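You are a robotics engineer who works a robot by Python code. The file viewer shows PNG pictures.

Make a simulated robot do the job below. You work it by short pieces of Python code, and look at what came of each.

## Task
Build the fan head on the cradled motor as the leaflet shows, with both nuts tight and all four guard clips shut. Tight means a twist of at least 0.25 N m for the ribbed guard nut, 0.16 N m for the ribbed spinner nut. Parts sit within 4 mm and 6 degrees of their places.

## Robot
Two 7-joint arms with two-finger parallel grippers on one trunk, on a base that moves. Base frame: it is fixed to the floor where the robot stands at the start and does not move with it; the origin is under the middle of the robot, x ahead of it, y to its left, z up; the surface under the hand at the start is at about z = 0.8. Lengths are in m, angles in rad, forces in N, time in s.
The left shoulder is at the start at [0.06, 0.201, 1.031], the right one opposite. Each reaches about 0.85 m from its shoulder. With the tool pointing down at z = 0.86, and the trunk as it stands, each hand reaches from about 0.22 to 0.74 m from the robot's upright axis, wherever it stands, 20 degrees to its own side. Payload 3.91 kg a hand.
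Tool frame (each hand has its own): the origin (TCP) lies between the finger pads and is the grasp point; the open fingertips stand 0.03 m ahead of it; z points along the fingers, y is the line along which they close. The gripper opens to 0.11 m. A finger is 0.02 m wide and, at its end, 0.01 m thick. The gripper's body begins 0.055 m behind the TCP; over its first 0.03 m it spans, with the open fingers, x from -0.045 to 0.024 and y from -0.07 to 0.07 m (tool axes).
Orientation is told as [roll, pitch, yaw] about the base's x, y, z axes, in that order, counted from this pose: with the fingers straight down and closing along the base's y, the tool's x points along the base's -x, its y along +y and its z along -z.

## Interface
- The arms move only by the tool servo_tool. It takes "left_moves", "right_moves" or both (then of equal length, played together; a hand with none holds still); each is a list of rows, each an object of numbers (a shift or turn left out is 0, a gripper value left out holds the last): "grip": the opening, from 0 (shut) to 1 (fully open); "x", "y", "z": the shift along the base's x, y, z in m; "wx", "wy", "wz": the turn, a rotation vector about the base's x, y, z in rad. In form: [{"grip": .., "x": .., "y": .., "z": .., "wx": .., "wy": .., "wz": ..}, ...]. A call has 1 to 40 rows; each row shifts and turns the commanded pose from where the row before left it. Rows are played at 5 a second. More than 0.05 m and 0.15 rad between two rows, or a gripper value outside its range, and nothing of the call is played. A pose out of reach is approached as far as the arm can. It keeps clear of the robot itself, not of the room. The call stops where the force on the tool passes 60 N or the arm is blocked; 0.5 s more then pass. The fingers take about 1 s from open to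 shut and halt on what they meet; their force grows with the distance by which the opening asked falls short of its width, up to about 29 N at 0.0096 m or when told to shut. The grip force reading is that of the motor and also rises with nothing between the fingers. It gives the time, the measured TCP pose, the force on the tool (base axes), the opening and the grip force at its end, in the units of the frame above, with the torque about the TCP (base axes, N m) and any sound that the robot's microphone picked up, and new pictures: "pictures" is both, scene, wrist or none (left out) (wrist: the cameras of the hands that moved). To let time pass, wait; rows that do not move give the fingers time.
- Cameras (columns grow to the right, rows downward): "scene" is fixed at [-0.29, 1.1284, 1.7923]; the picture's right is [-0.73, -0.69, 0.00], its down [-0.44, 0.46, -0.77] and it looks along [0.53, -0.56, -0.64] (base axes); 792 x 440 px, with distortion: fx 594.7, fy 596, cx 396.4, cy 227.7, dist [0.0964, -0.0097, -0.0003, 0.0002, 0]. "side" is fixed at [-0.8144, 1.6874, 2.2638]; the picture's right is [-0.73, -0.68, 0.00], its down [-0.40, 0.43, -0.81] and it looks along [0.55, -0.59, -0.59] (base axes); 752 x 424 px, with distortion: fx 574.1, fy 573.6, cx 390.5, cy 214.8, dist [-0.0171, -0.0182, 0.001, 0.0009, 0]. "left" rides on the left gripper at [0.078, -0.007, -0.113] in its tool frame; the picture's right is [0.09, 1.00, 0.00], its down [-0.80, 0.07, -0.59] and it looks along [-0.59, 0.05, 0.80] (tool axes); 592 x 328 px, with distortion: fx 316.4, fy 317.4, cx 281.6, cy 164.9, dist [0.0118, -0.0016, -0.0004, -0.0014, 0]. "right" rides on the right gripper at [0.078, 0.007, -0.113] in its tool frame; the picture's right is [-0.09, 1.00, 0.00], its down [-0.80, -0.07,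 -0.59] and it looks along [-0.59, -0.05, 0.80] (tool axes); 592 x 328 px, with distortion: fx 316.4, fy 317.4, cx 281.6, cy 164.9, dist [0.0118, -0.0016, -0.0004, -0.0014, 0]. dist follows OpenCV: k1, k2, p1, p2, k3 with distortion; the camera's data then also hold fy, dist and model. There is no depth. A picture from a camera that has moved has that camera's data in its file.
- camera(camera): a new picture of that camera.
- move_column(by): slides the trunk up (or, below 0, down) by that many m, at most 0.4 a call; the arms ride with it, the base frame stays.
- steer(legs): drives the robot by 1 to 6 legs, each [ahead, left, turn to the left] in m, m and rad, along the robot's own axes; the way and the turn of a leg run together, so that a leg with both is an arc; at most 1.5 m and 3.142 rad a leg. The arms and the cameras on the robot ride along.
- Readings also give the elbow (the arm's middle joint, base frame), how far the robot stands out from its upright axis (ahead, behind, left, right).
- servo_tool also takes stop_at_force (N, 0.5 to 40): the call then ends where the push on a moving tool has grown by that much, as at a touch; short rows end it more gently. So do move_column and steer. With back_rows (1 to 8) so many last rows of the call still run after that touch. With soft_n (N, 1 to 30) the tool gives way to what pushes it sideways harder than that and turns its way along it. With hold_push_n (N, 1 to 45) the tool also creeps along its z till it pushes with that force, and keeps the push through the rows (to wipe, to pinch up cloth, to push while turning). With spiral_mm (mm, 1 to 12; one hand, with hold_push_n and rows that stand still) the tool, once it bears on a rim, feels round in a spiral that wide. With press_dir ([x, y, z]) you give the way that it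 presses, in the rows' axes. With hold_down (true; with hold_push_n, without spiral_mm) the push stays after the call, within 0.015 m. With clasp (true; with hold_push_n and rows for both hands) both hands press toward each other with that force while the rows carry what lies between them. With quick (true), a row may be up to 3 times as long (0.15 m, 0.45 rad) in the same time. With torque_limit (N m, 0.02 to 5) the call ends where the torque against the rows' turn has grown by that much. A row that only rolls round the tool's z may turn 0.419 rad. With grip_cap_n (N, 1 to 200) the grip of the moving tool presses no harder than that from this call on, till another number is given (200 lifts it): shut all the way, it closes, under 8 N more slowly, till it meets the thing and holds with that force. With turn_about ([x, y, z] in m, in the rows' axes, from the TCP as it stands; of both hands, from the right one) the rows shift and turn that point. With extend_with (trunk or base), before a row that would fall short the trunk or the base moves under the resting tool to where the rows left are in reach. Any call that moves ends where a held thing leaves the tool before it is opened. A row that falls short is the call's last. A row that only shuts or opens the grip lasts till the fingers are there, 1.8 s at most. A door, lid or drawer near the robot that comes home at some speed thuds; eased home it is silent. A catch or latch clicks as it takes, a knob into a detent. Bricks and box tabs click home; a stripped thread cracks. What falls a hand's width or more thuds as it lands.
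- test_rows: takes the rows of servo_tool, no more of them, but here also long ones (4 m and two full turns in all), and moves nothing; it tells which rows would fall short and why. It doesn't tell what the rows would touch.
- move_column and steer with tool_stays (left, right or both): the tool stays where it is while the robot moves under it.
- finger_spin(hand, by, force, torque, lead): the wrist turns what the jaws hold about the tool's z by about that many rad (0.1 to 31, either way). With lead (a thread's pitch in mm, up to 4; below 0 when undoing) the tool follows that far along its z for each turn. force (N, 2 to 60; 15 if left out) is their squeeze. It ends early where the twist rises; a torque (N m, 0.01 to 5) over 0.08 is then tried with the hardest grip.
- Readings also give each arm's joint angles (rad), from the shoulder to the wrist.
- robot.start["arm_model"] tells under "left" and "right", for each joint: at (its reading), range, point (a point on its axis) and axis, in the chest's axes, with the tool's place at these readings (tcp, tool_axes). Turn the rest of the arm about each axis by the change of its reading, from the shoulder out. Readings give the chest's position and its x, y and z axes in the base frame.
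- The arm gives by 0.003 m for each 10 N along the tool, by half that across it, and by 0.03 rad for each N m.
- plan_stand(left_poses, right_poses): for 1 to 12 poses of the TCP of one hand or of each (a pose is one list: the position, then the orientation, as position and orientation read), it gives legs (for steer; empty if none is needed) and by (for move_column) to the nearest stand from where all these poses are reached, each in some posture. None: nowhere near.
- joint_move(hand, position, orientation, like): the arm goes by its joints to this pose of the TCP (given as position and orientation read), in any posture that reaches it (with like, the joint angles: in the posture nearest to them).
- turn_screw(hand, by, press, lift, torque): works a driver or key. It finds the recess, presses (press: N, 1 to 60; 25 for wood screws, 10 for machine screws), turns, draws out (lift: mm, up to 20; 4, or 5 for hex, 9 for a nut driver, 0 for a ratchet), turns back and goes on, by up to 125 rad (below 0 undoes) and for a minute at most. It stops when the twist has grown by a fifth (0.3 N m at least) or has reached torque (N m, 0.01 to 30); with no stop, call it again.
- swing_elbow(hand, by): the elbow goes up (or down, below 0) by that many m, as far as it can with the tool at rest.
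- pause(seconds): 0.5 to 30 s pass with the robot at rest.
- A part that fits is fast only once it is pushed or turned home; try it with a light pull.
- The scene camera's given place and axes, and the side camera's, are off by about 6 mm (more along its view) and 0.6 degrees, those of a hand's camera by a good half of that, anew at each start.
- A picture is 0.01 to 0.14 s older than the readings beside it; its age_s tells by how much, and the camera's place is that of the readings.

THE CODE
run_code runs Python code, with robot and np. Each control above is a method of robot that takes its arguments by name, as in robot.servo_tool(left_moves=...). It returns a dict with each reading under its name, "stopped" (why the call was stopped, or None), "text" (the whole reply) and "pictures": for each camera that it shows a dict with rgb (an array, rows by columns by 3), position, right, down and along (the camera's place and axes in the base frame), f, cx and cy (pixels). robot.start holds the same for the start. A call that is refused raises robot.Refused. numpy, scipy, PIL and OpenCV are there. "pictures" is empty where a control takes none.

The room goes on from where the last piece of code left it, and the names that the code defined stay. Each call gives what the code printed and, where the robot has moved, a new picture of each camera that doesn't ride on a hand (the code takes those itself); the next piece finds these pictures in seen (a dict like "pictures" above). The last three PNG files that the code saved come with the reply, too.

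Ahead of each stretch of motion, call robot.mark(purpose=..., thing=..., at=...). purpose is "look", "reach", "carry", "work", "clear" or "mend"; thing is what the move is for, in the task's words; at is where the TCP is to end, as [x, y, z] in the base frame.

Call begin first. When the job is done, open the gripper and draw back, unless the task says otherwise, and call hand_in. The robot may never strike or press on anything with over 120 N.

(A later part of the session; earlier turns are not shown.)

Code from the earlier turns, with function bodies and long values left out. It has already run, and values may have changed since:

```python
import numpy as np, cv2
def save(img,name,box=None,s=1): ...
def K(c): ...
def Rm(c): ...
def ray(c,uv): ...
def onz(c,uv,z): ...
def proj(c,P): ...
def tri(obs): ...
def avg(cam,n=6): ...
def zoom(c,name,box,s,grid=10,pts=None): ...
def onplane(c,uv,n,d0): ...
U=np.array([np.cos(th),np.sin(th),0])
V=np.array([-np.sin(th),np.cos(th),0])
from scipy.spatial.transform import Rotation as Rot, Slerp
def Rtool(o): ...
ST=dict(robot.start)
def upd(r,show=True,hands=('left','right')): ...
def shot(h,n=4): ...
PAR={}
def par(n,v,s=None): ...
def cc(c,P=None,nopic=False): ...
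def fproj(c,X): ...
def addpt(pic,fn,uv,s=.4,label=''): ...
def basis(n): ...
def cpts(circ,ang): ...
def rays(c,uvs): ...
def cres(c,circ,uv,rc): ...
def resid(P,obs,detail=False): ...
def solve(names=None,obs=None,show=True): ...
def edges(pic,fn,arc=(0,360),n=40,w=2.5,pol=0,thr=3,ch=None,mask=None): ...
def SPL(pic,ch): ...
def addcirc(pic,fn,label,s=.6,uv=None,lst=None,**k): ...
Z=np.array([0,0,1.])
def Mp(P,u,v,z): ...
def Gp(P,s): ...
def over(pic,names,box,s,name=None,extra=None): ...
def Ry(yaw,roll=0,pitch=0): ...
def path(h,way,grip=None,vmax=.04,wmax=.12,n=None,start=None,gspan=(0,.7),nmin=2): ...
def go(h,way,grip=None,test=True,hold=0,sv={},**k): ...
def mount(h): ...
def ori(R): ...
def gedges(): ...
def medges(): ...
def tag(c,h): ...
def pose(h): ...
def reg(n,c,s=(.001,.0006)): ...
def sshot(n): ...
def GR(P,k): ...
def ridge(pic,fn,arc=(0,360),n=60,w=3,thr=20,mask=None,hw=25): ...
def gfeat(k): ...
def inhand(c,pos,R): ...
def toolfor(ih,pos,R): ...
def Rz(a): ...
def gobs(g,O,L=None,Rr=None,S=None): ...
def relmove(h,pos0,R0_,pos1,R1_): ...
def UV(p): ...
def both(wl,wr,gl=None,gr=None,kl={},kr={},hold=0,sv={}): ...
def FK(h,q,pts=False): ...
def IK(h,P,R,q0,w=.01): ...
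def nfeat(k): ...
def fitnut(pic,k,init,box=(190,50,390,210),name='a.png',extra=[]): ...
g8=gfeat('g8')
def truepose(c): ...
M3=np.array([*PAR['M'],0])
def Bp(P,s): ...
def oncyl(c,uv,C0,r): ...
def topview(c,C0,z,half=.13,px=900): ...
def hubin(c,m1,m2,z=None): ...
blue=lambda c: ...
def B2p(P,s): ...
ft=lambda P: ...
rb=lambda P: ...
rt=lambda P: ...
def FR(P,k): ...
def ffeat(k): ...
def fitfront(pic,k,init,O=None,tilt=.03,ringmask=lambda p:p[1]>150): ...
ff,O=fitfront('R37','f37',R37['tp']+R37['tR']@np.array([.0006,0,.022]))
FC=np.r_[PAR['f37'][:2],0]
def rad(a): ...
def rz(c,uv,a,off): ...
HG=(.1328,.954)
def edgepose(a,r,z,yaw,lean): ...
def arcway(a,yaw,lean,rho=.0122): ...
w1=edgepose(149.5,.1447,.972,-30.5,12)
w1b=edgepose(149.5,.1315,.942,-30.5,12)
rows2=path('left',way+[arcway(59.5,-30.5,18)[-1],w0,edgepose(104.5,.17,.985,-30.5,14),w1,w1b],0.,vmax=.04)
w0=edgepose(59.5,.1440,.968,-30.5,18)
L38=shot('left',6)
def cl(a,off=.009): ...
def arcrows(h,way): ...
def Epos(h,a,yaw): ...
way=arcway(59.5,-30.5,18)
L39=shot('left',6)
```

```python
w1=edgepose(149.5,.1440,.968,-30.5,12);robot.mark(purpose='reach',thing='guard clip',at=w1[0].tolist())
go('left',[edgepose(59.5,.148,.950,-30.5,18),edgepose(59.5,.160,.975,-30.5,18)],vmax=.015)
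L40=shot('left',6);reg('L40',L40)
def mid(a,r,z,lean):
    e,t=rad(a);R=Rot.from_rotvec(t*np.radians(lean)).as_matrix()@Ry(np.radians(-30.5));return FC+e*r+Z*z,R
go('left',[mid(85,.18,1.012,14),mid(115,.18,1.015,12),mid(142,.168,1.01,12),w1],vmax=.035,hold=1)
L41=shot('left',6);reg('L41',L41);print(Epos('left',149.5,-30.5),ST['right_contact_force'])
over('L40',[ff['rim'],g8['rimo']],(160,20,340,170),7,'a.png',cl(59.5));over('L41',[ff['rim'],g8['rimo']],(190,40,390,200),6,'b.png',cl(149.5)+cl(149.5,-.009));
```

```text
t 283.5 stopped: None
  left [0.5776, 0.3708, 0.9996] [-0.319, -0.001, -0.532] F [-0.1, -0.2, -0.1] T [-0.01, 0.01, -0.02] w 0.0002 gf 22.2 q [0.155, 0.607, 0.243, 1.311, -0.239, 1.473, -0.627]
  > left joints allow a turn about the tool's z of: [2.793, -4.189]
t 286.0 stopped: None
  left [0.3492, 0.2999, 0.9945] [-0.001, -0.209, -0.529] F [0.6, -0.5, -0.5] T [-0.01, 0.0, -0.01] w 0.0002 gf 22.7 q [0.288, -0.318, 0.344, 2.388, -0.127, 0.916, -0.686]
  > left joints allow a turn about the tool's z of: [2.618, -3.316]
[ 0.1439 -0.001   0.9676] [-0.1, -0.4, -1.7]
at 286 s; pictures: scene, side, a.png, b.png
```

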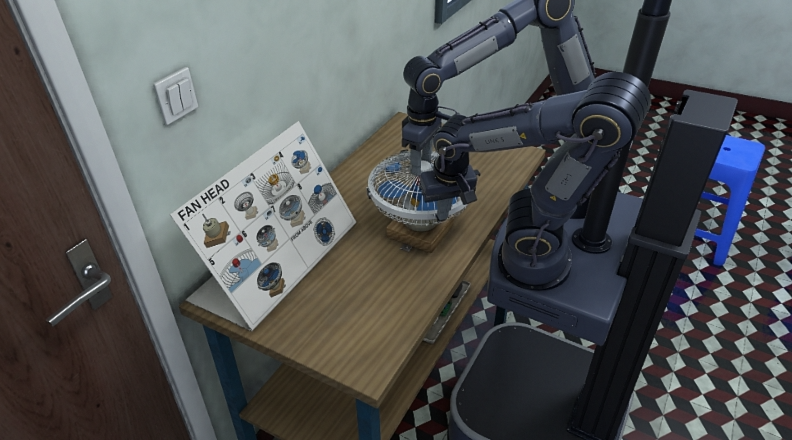

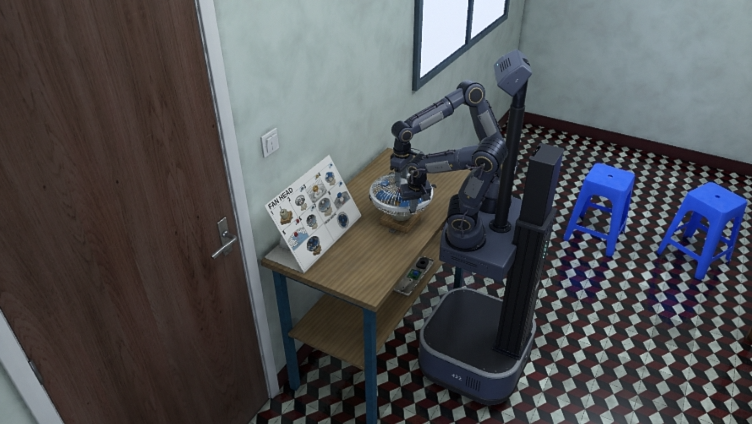

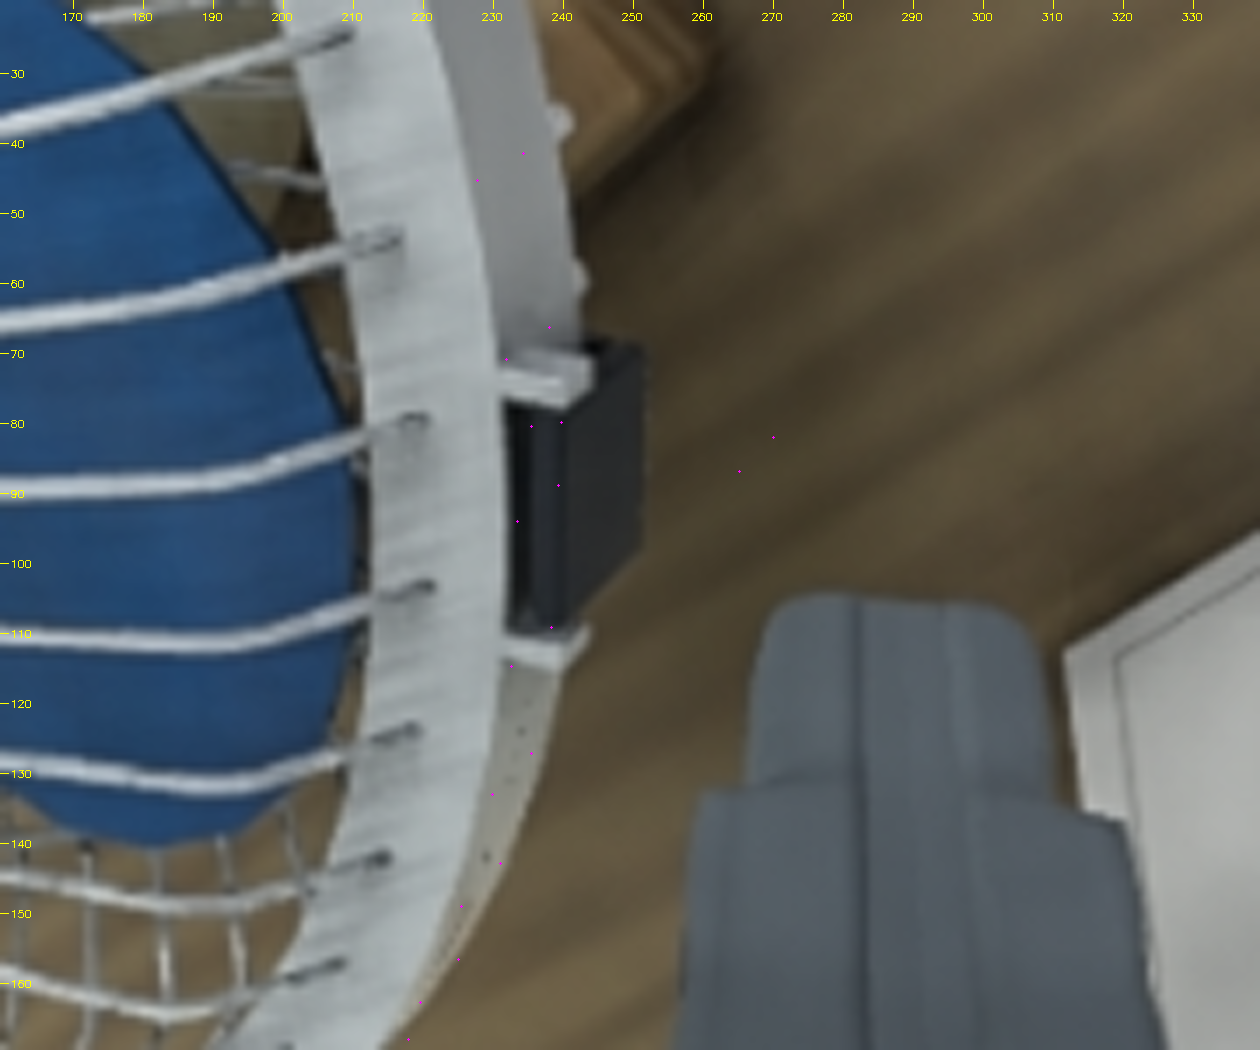

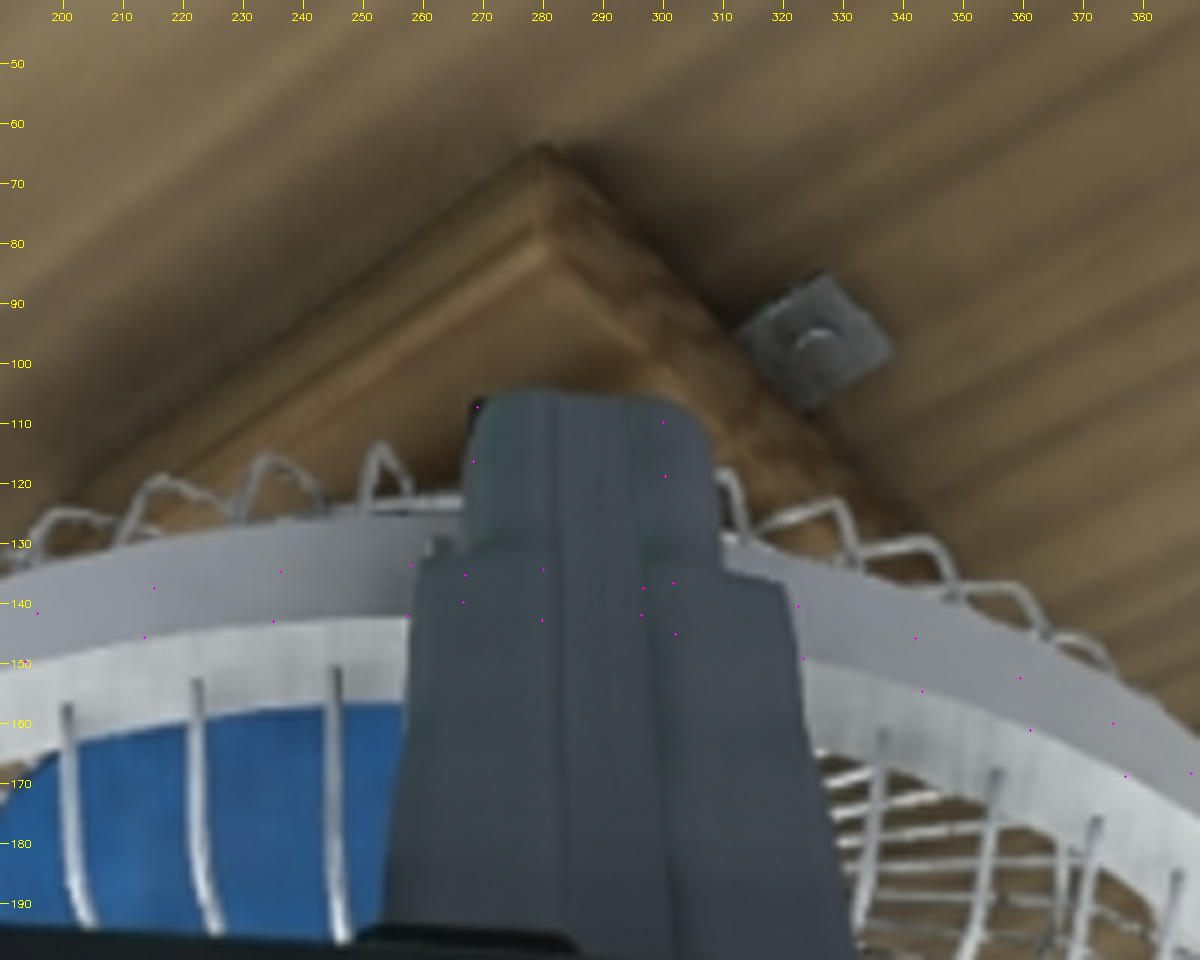

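```python
print('clip1 lower corner',rz(L40,(251.5,69),59.5,.0085),rz(L40,(251.7,98),59.5,-.009),'upper',rz(L40,(240.5,79),59.5,.009))
way=arcway(149.5,-30.5,12)[:-1]+[edgepose(149.5,.1325,.942,-30.5,12)];robot.mark(purpose='work',thing='guard clip',at=way[-1][0].tolist())
r=upd(robot.servo_tool(left_moves=arcrows('left',way)+[{'x':0.}],stop_at_force=14))
L42=shot('left',4);reg('L42',L42);print(Epos('left',149.5,-30.5))
over('L42',[ff['rim'],g8['rimo']],(190,40,390,200),6,'b.png');
```

```text
clip1 lower corner (np.float64(0.1315), np.float64(0.9331)) (np.float64(0.1338), np.float64(0.937)) upper (np.float64(0.1327), np.float64(0.9527))
t 288.5 stopped: None
  left [0.3571, 0.2956, 0.9679] [-0.002, -0.208, -0.534] F [-3.6, 1.5, -0.9] T [0.11, 0.11, 0.0] w 0.0002 gf 22.5 q [0.304, -0.218, 0.379, 2.428, -0.185, 0.792, -0.609]
  right [0.4881, 0.2188, 1.0248] [-0.004, 0.0, 0.25] F [3.7, -2.7, 1.7] T [0.05, 0.05, 0.02] w 0.0432 gf 28.9 q [-0.82, 0.675, 0.017, 1.499, -0.26, 1.244, 0.946]
  > left joints allow a turn about the tool's z of: [2.618, -4.887]
  > heard: click
[1.345e-01 2.000e-04 9.418e-01]
at 289 s; pictures: scene, side, b.png
```

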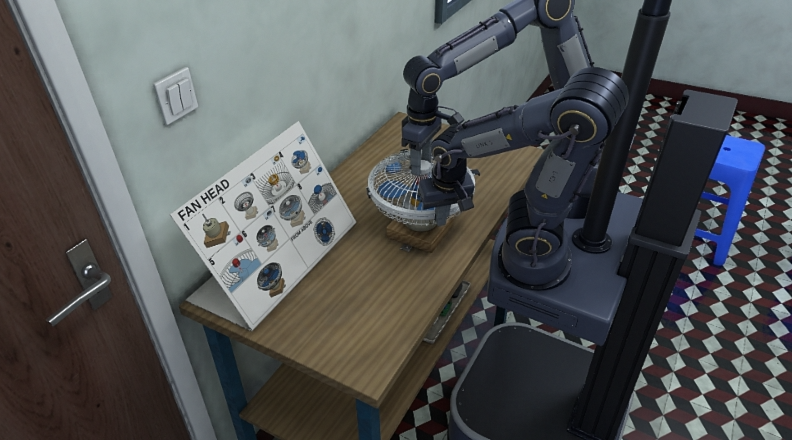

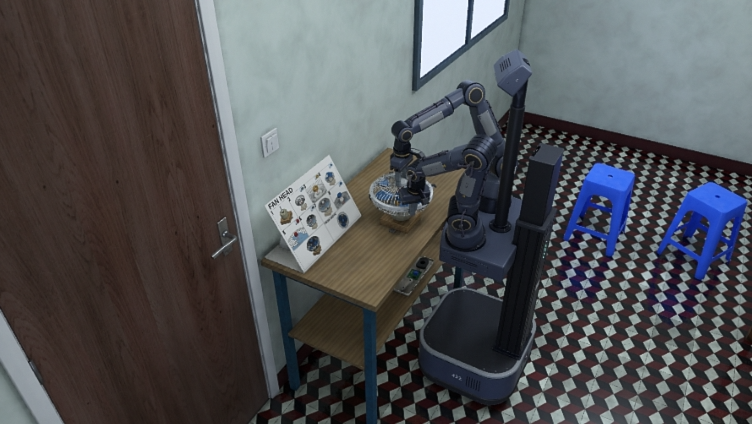

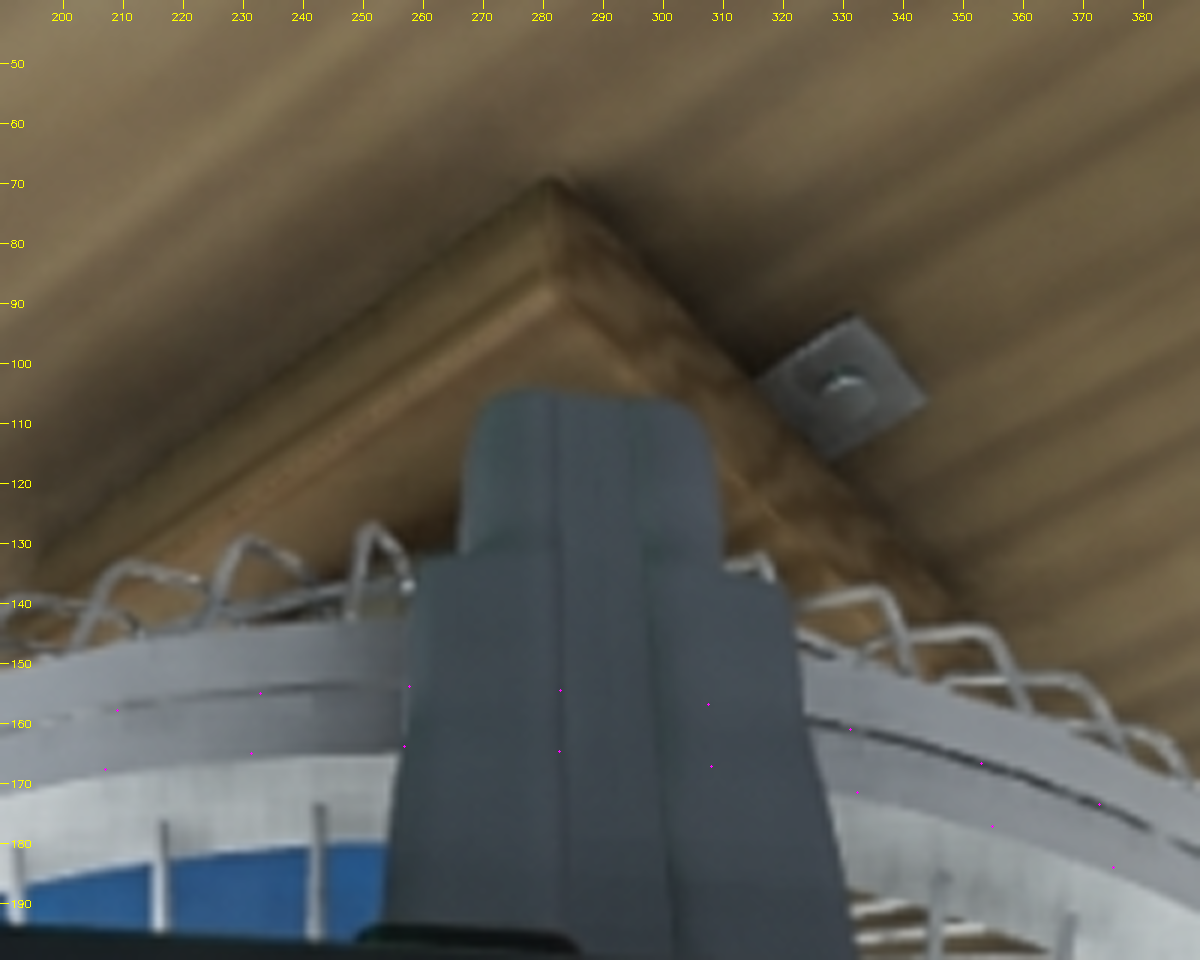

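```python
Pl=M3+.27*V-.07*U+[0,0,1.09];robot.mark(purpose='clear',thing='guard clip',at=Pl.tolist())
go('left',[edgepose(149.5,.147,.955,-30.5,12),edgepose(140,.165,.99,-30.5,10)],vmax=.02)
L43=shot('left',5);reg('L43',L43)
go('left',[(Pl,Ry(0.))],.5,vmax=.035)
L44=shot('left',5);reg('L44',L44)
p,R=pose('right');w2=edgepose(239.5,.1440,.968,59.5,12)
def midr(a,r,z,lean,yaw=59.5):
    e,t=rad(a);R=Rot.from_rotvec(t*np.radians(lean)).as_matrix()@Ry(np.radians(yaw));return FC+e*r+Z*z,R
rows=[dict(grip=.5)]+path('right',[(p+[0,0,.028],R),midr(239.5,.08,1.05,6,40),midr(239.5,.155,1.02,11,57),w2],vmax=.03)+[{'x':0.}]
for r_ in rows[4:]: r_['grip']=0.
w3=edgepose(329.5,.1440,.968,59.5,18)
tst=path('right',[(p+[0,0,.028],R),midr(239.5,.08,1.05,6,40),w2,arcway(239.5,59.5,12)[-1],midr(245,.17,1.01,12),midr(285,.18,1.015,14),w3,arcway(329.5,59.5,18)[-1]])
print(len(rows),robot.test_rows(right_moves=rows)['text'],robot.test_rows(right_moves=tst)['text'])
over('L43',[ff['rim']],(170,40,370,200),6,'a.png');zoom(L44,'b.png',(0,0,300,220),4);
```

```text
t 289.9 stopped: None
  left [0.3501, 0.3338, 1.0178] [-0.025, -0.178, -0.526] F [-0.6, -0.2, -0.4] T [-0.03, -0.01, -0.02] w 0.0002 gf 22.8 q [0.349, -0.321, 0.295, 2.271, -0.126, 1.058, -0.801]
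  > left joints allow a turn about the tool's z of: [2.443, -5.236]
t 291.7 stopped: None
  left [0.35, 0.4619, 1.089] [-0.003, 0.0, -0.001] F [0.4, 0.2, -0.1] T [-0.01, 0.0, 0.03] w 0.0554 gf 0.1 q [0.532, -0.195, 0.237, 1.852, -0.291, 1.382, -0.501]
  > left joints allow a turn about the tool's z of: [2.618, -3.665]
13 every row is in reach every row is in reach
at 292 s; pictures: scene, side, a.png, b.png
```

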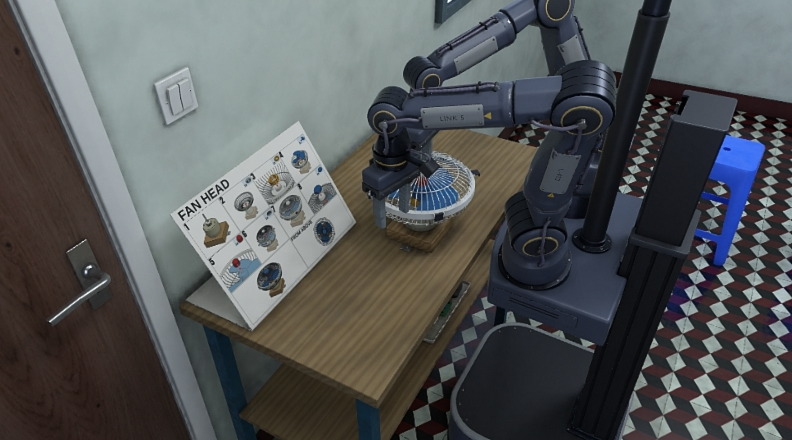

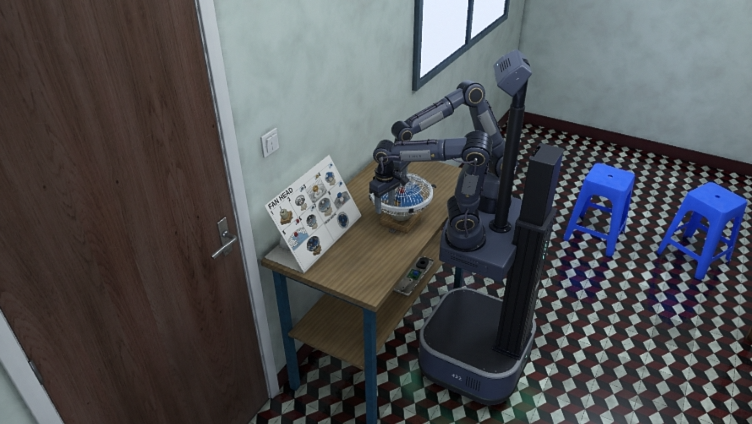

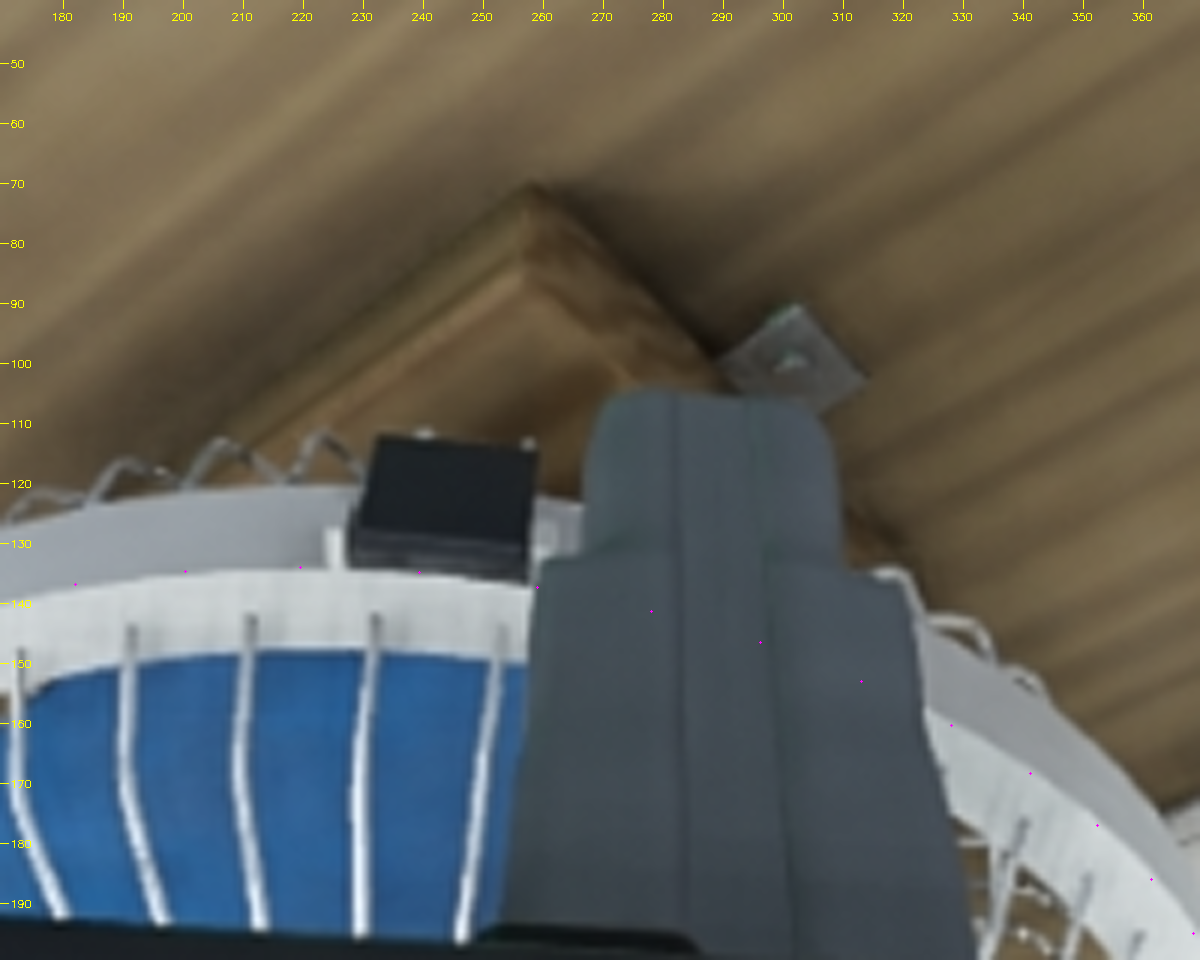

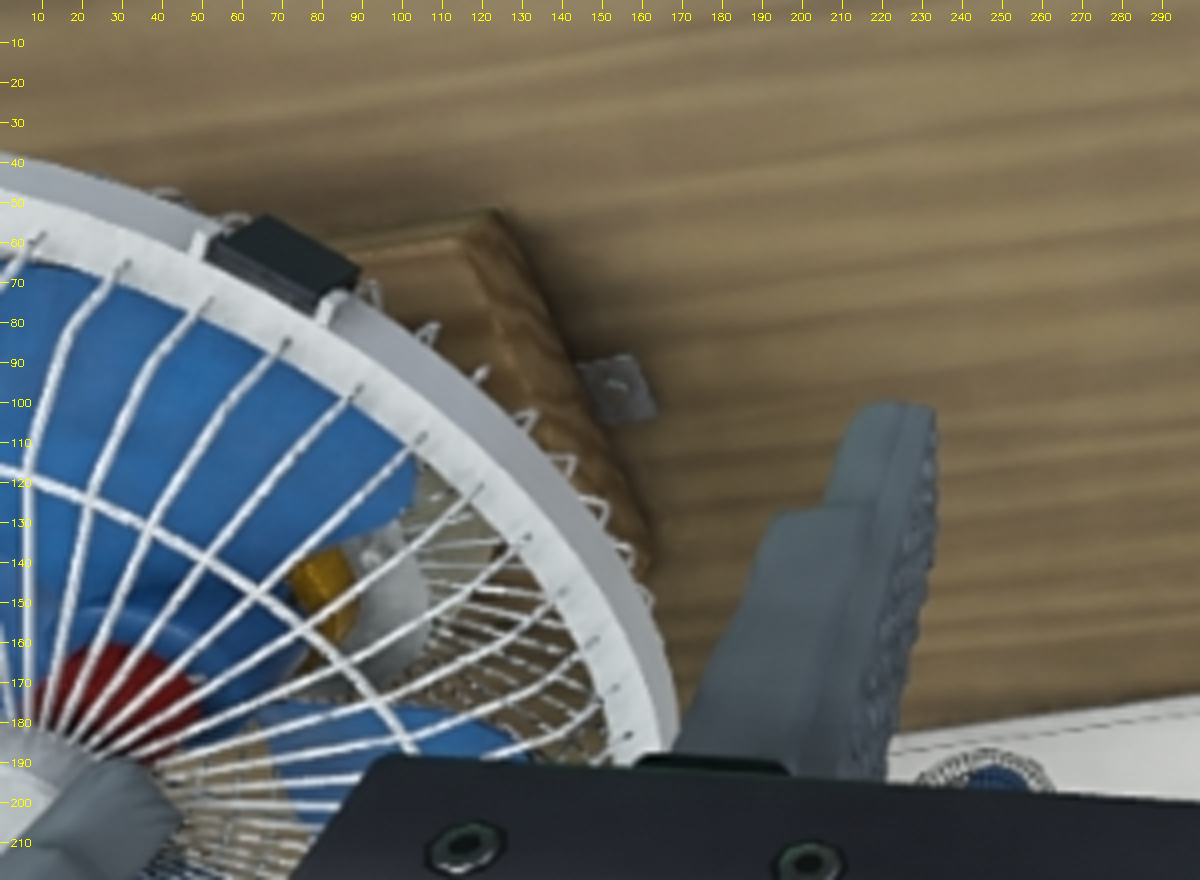

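```python
robot.mark(purpose='reach',thing='guard clip',at=w2[0].tolist())
upd(robot.servo_tool(right_moves=rows),hands=('right',))
R45=shot('right',6);reg('R45',R45);print(Epos('right',239.5,59.5));S45=sshot('S45')
over('R45',[ff['rim'],g8['rimo']],(180,40,380,200),6,'a.png',cl(239.5)+cl(239.5,-.009));over('S45',[],(430,140,500,210),12,'b.png',cl(239.5)+cl(239.5,-.009));
```

```text
t 294.8 stopped: None
  right [0.4045, 0.0814, 0.9969] [-0.001, -0.207, 1.042] F [0.6, 0.1, -0.3] T [-0.01, 0.03, 0.01] w 0.0001 gf 15.0 q [-0.709, 0.154, 0.162, 2.241, -0.358, 0.84, 0.3]
  > right joints allow a turn about the tool's z of: [2.793, -4.189]
[ 0.145  -0.001   0.9698]
at 295 s; pictures: scene, side, a.png, b.png
```

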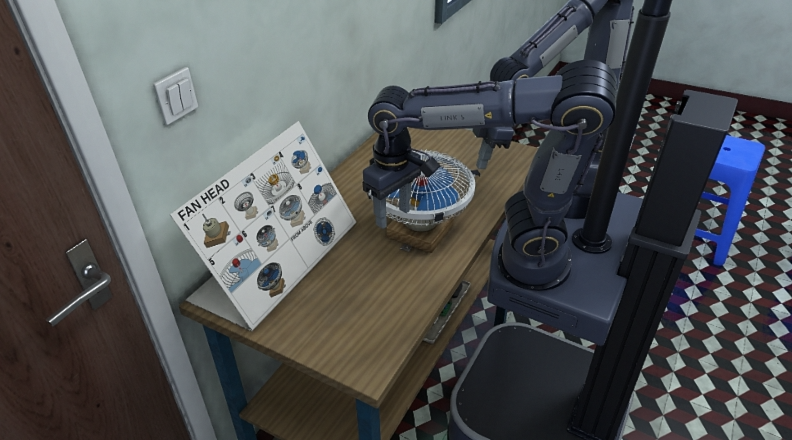

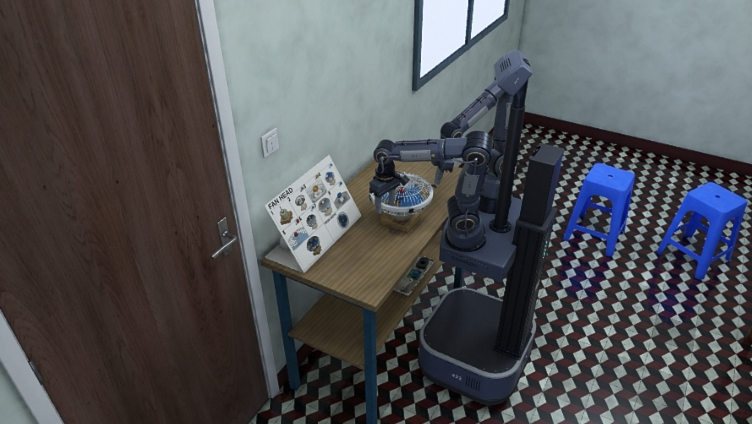

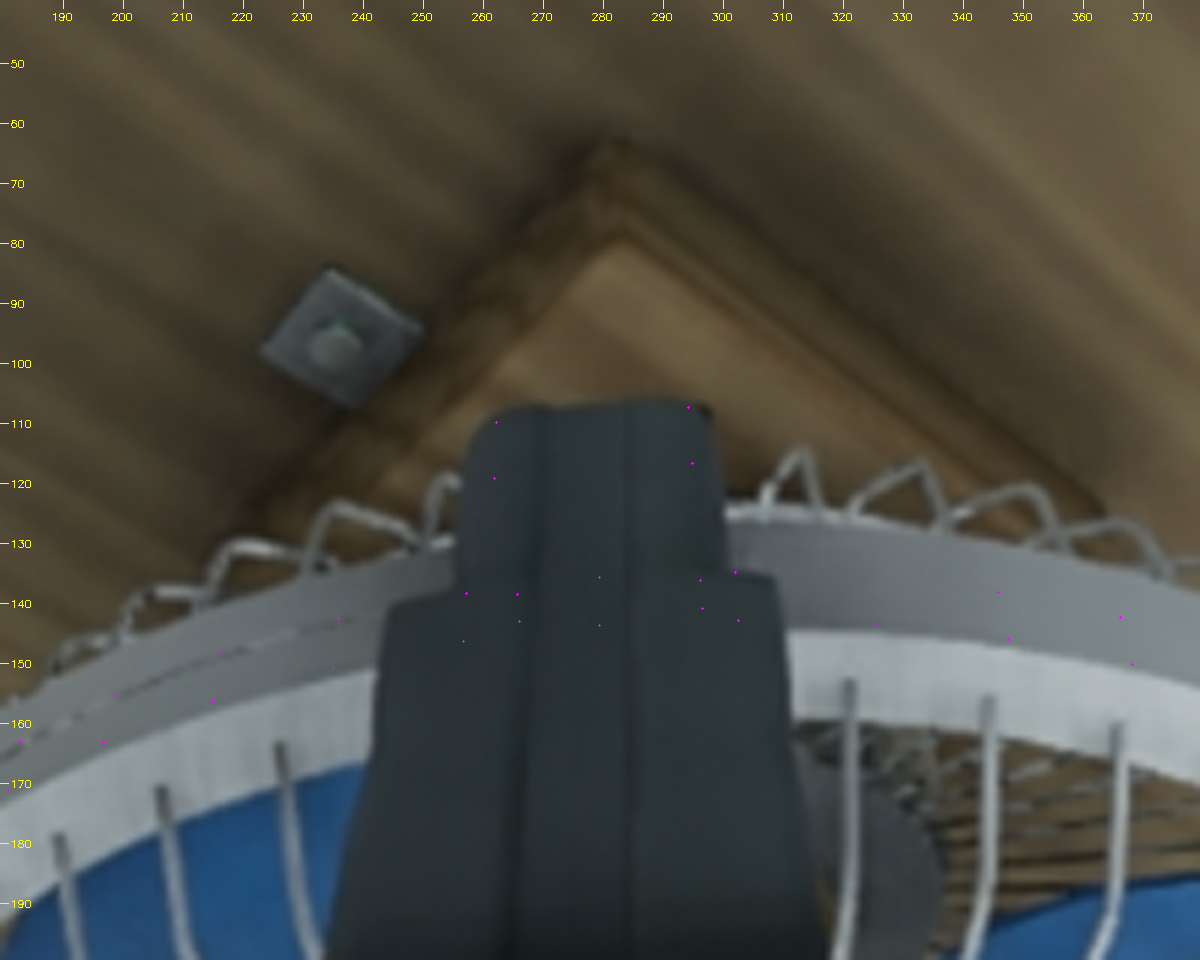

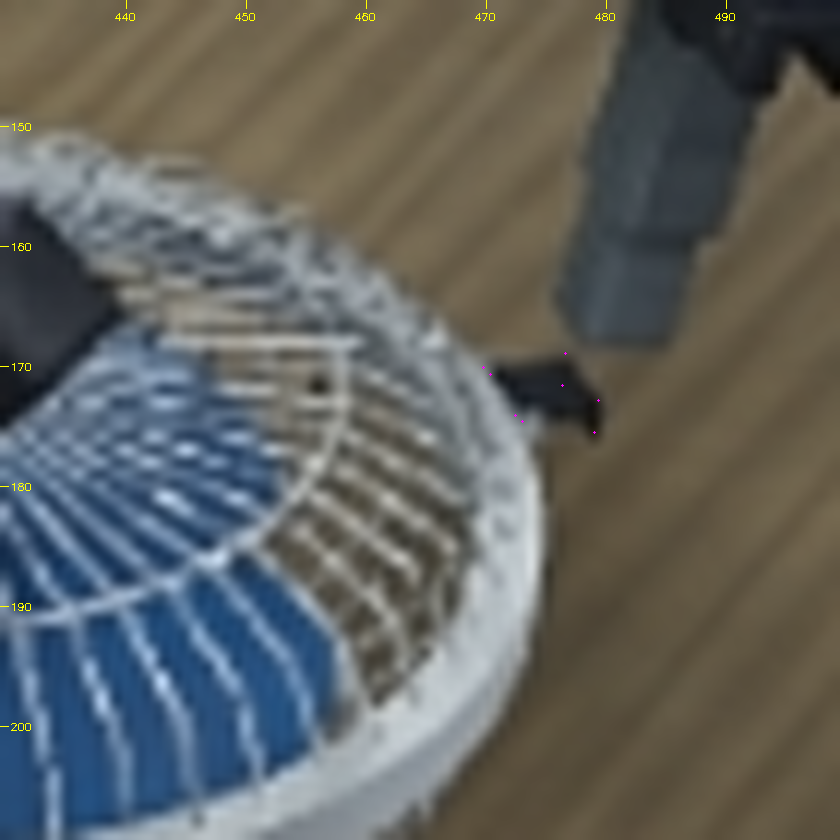

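```python
way=arcway(239.5,59.5,12)[:-1]+[edgepose(239.5,.1325,.942,59.5,12)];robot.mark(purpose='work',thing='guard clip',at=way[-1][0].tolist())
r=upd(robot.servo_tool(right_moves=arcrows('right',way)+[{'x':0.}],stop_at_force=14),hands=('right',))
R46=shot('right',3);print(Epos('right',239.5,59.5))
if 'click' in r['text']:
    robot.mark(purpose='reach',thing='guard clip',at=w3[0].tolist())
    go('right',[edgepose(239.5,.147,.955,59.5,12),edgepose(250,.162,.985,59.5,12)],vmax=.02)
    R47=shot('right',5);reg('R47',R47)
    go('right',[midr(275,.178,1.015,12),midr(300,.178,1.015,14),midr(322,.168,1.01,17),w3],vmax=.035,hold=1)
    R48=shot('right',6);reg('R48',R48);print(Epos('right',329.5,59.5))
    over('R47',[ff['rim']],(200,40,400,200),6,'a.png');over('R48',[ff['rim']],(210,50,390,200),7,'b.png',cl(329.5,-.009));
```

```text
t 297.8 stopped: None
  right [0.4116, 0.0899, 0.9685] [-0.002, -0.209, 1.033] F [-1.6, -4.3, 0.4] T [-0.11, 0.06, -0.03] w 0.0001 gf 15.4 q [-0.707, 0.25, 0.136, 2.262, -0.428, 0.73, 0.361]
  > right joints allow a turn about the tool's z of: [3.665, -4.014]
  > heard: click
[1.335e-01 7.000e-04 9.412e-01]
t 299.2 stopped: None
  right [0.4245, 0.0528, 1.0131] [0.035, -0.214, 1.037] F [-0.4, 0.0, -1.1] T [-0.04, 0.02, 0.0] w 0.0001 gf 14.9 q [-0.611, 0.058, 0.124, 2.227, -0.281, 0.901, 0.098]
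  > right joints allow a turn about the tool's z of: [2.793, -3.142]
t 301.6 stopped: None
  right [0.63, 0.1369, 0.9921] [0.318, 0.008, 1.043] F [0.0, -0.2, 0.6] T [-0.02, -0.03, 0.01] w 0.0001 gf 14.9 q [-0.354, 0.768, 0.017, 1.276, -0.049, 1.36, -0.37]
  > right joints allow a turn about the tool's z of: [4.014, -3.142]
[0.1454 0.001  0.9676]
at 302 s; pictures: scene, side, a.png, b.png
```

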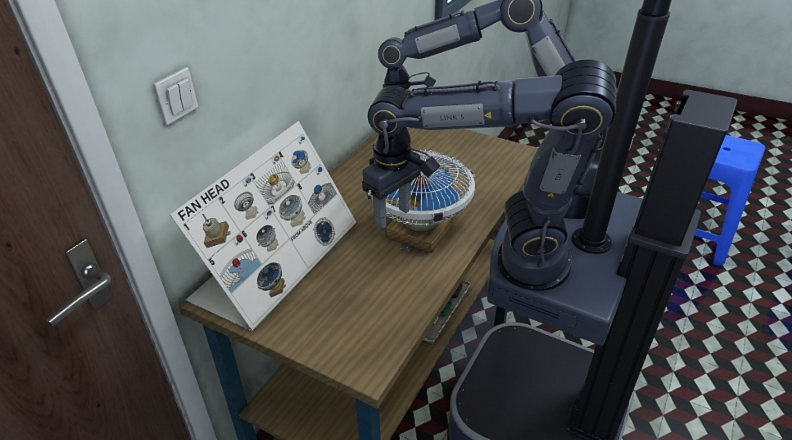

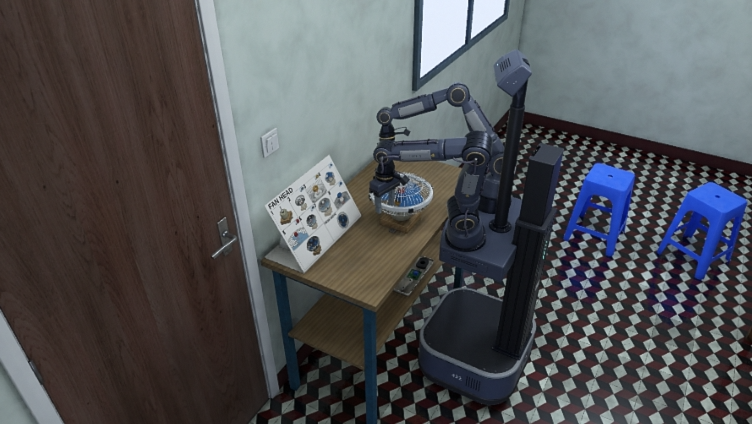

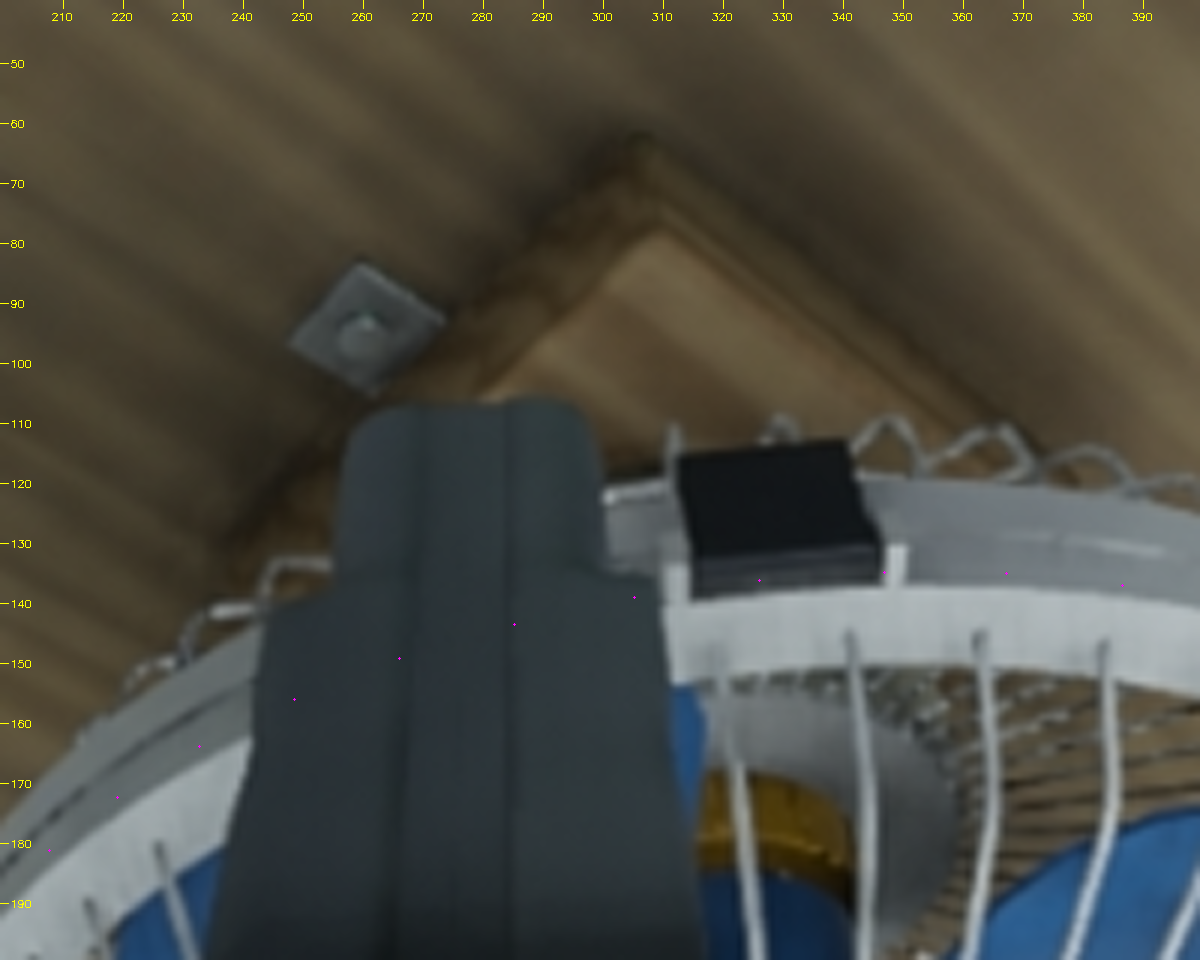

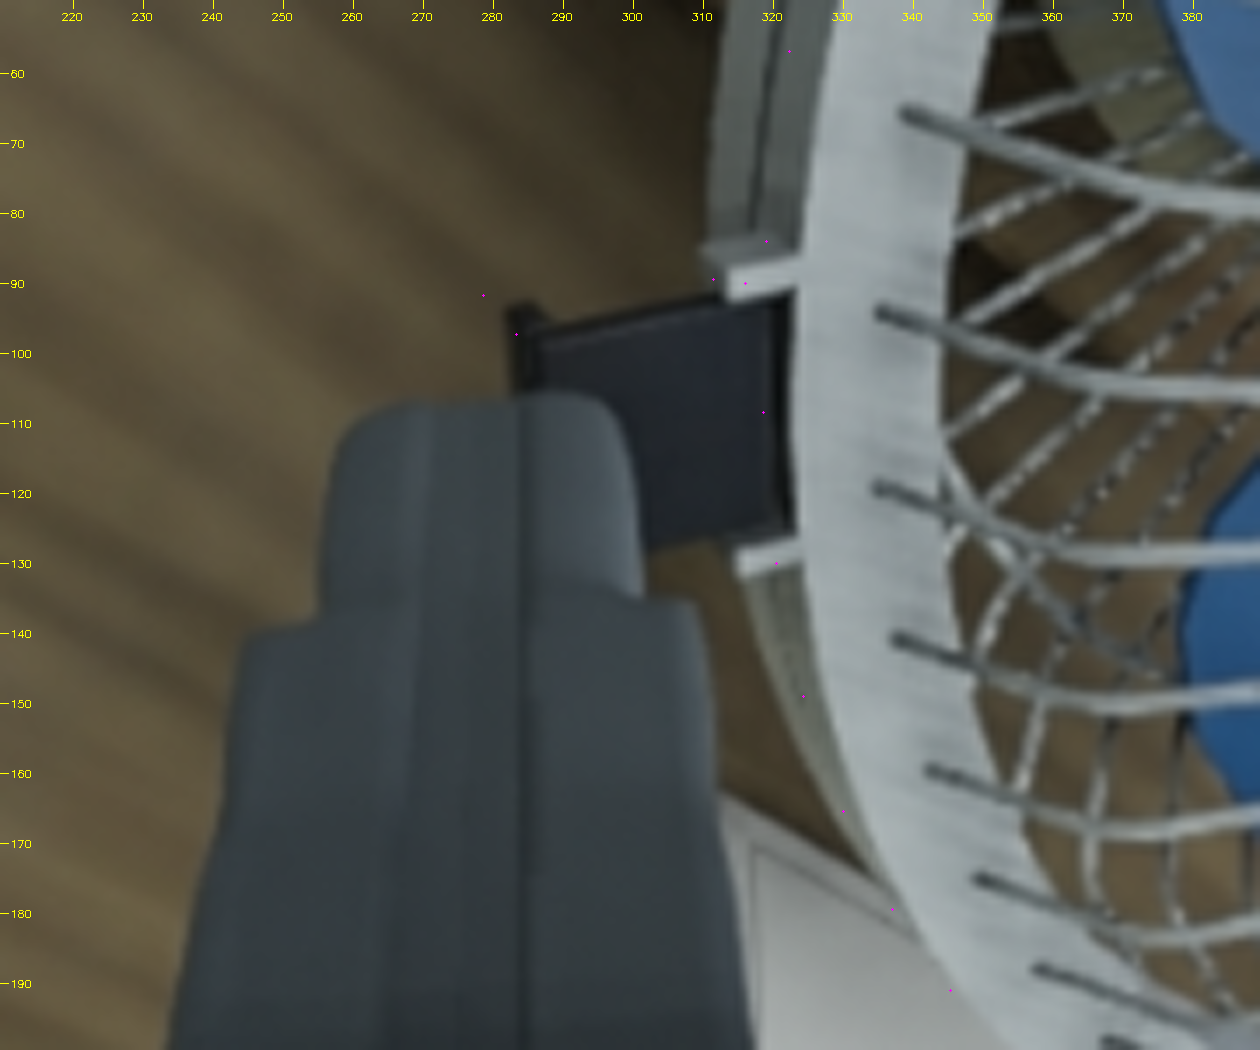

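```python
e,t=rad(329.5)
way=[(p_-.0016*e,R_) for p_,R_ in arcway(329.5,59.5,18)];robot.mark(purpose='work',thing='guard clip',at=way[-1][0].tolist())
r=upd(robot.servo_tool(right_moves=arcrows('right',way)+[{'x':0.}],stop_at_force=14),hands=('right',))
R49=shot('right',5);reg('R49',R49);print(Epos('right',329.5,59.5))
over('R49',[ff['rim']],(210,50,390,200),7,'b.png');print(PAR['p_badge'],UV(PAR['p_badge']))
```

```text
t 304.0 stopped: None
  right [0.6156, 0.1429, 0.9664] [0.308, -0.008, 1.032] F [4.4, -1.5, -0.1] T [-0.03, -0.08, -0.01] w 0.0001 gf 15.4 q [-0.363, 0.766, 0.017, 1.372, -0.051, 1.246, -0.353]
  > right joints allow a turn about the tool's z of: [4.014, -3.142]
  > heard: click
[ 1.314e-01 -5.000e-04  9.413e-01]
[0.73948885 0.05817408 0.80978872] [ 0.7305 -0.1288  0.8098]
at 304 s; pictures: scene, side, b.png
```

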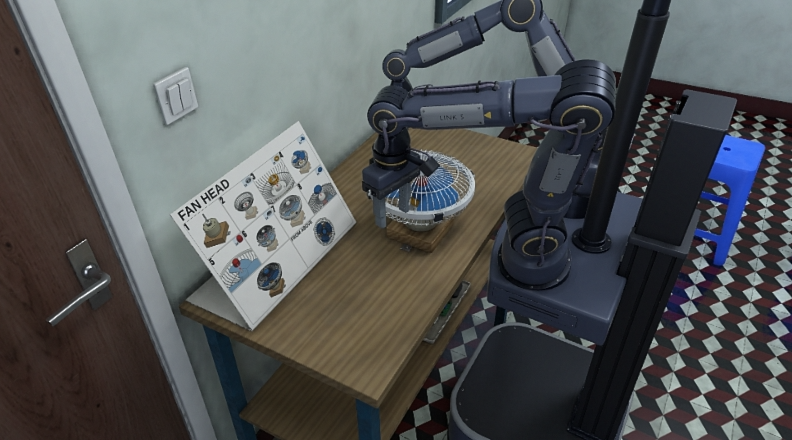

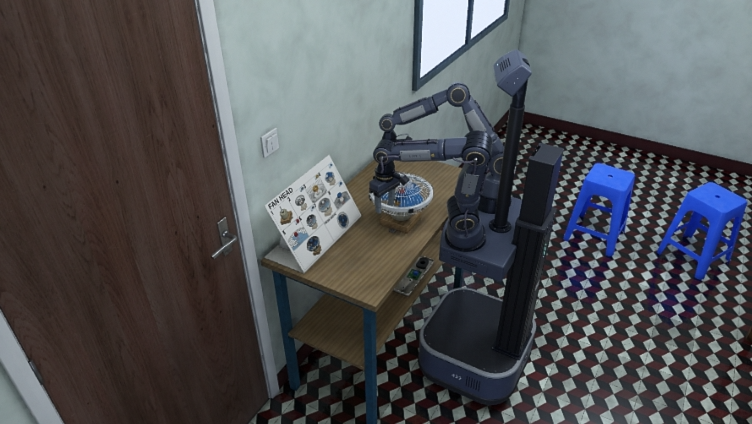

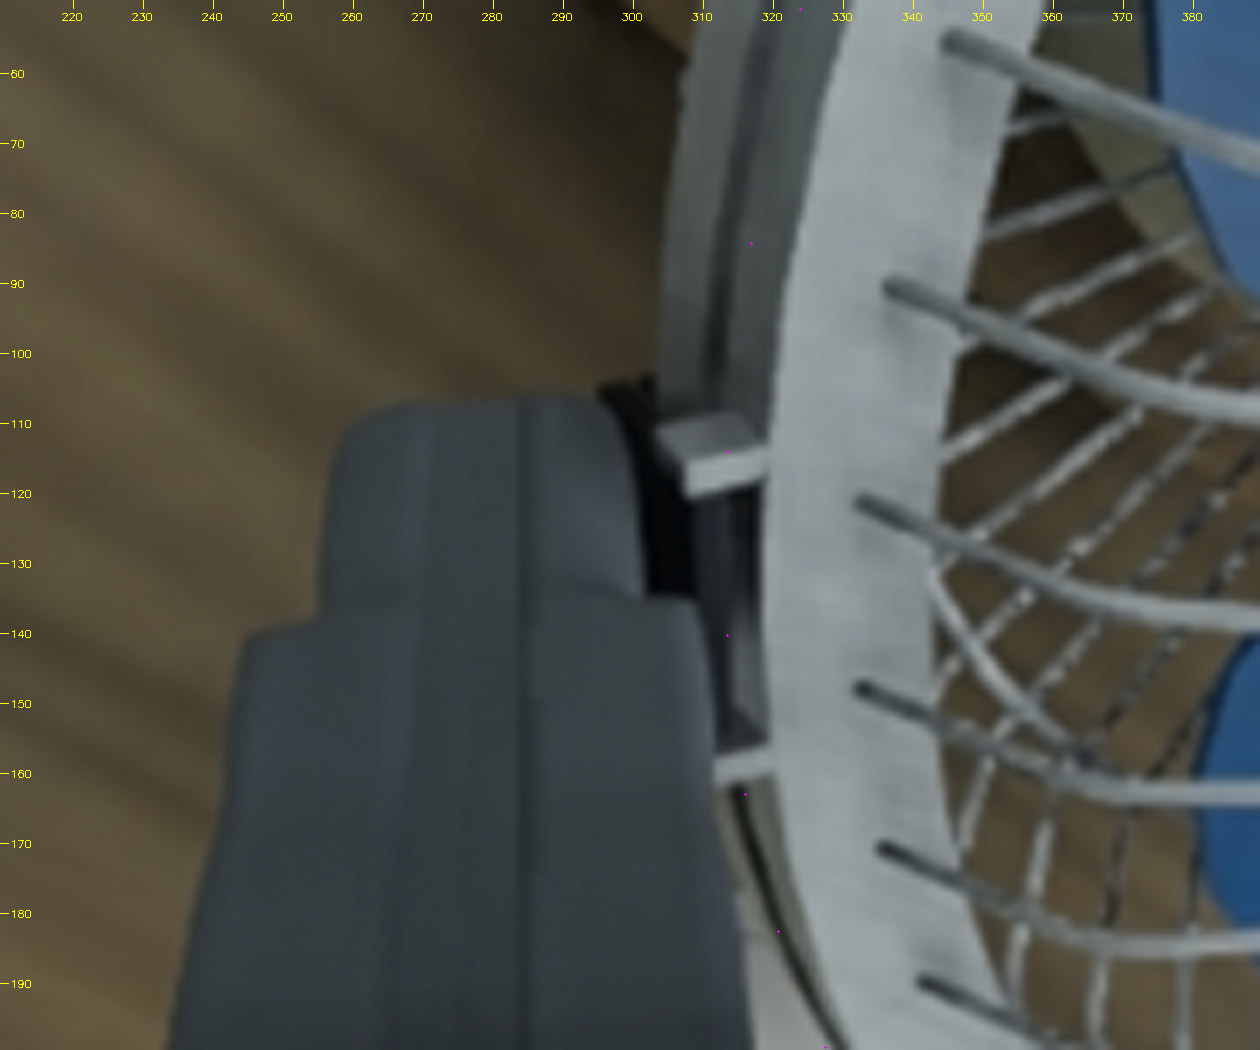

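```python
BD=PAR['p_badge'].copy();cy_=np.radians(50)
robot.mark(purpose='reach',thing='blue cap',at=[float(BD[0]),float(BD[1]),.832])
go('right',[edgepose(329.5,.145,.946,59.5,18),edgepose(329.5,.168,.955,59.5,17)],vmax=.02)
R50=shot('right',5);reg('R50',R50)
go('right',[([.705,.082,.955],Ry(.95,.1)),([BD[0],BD[1],.872],Ry(cy_))],.58,vmax=.03,gspan=(.15,.7),hold=1)
R51=shot('right',8);reg('R51',R51)
over('R50',[ff['rim']],(260,50,440,200),7,'a.png');zoom(R51,'b.png',(205,30,355,160),8);
```

```text
t 305.4 stopped: None
  right [0.6452, 0.1265, 0.9817] [0.308, 0.007, 1.041] F [0.8, 0.0, 0.5] T [-0.01, 0.0, 0.0] w 0.0001 gf 15.2 q [-0.323, 0.792, 0.01, 1.25, -0.063, 1.353, -0.405]
  > right joints allow a turn about the tool's z of: [4.014, -2.967]
t 307.4 stopped: None
  right [0.7396, 0.0561, 0.8715] [-0.005, 0.001, 0.878] F [0.3, 0.0, -0.9] T [-0.04, -0.02, 0.01] w 0.0641 gf 0.1 q [-0.26, 0.944, -0.159, 1.253, -0.258, 1.019, -0.328]
  > right joints allow a turn about the tool's z of: [4.014, -2.967]
at 307 s; pictures: scene, side, a.png, b.png
```

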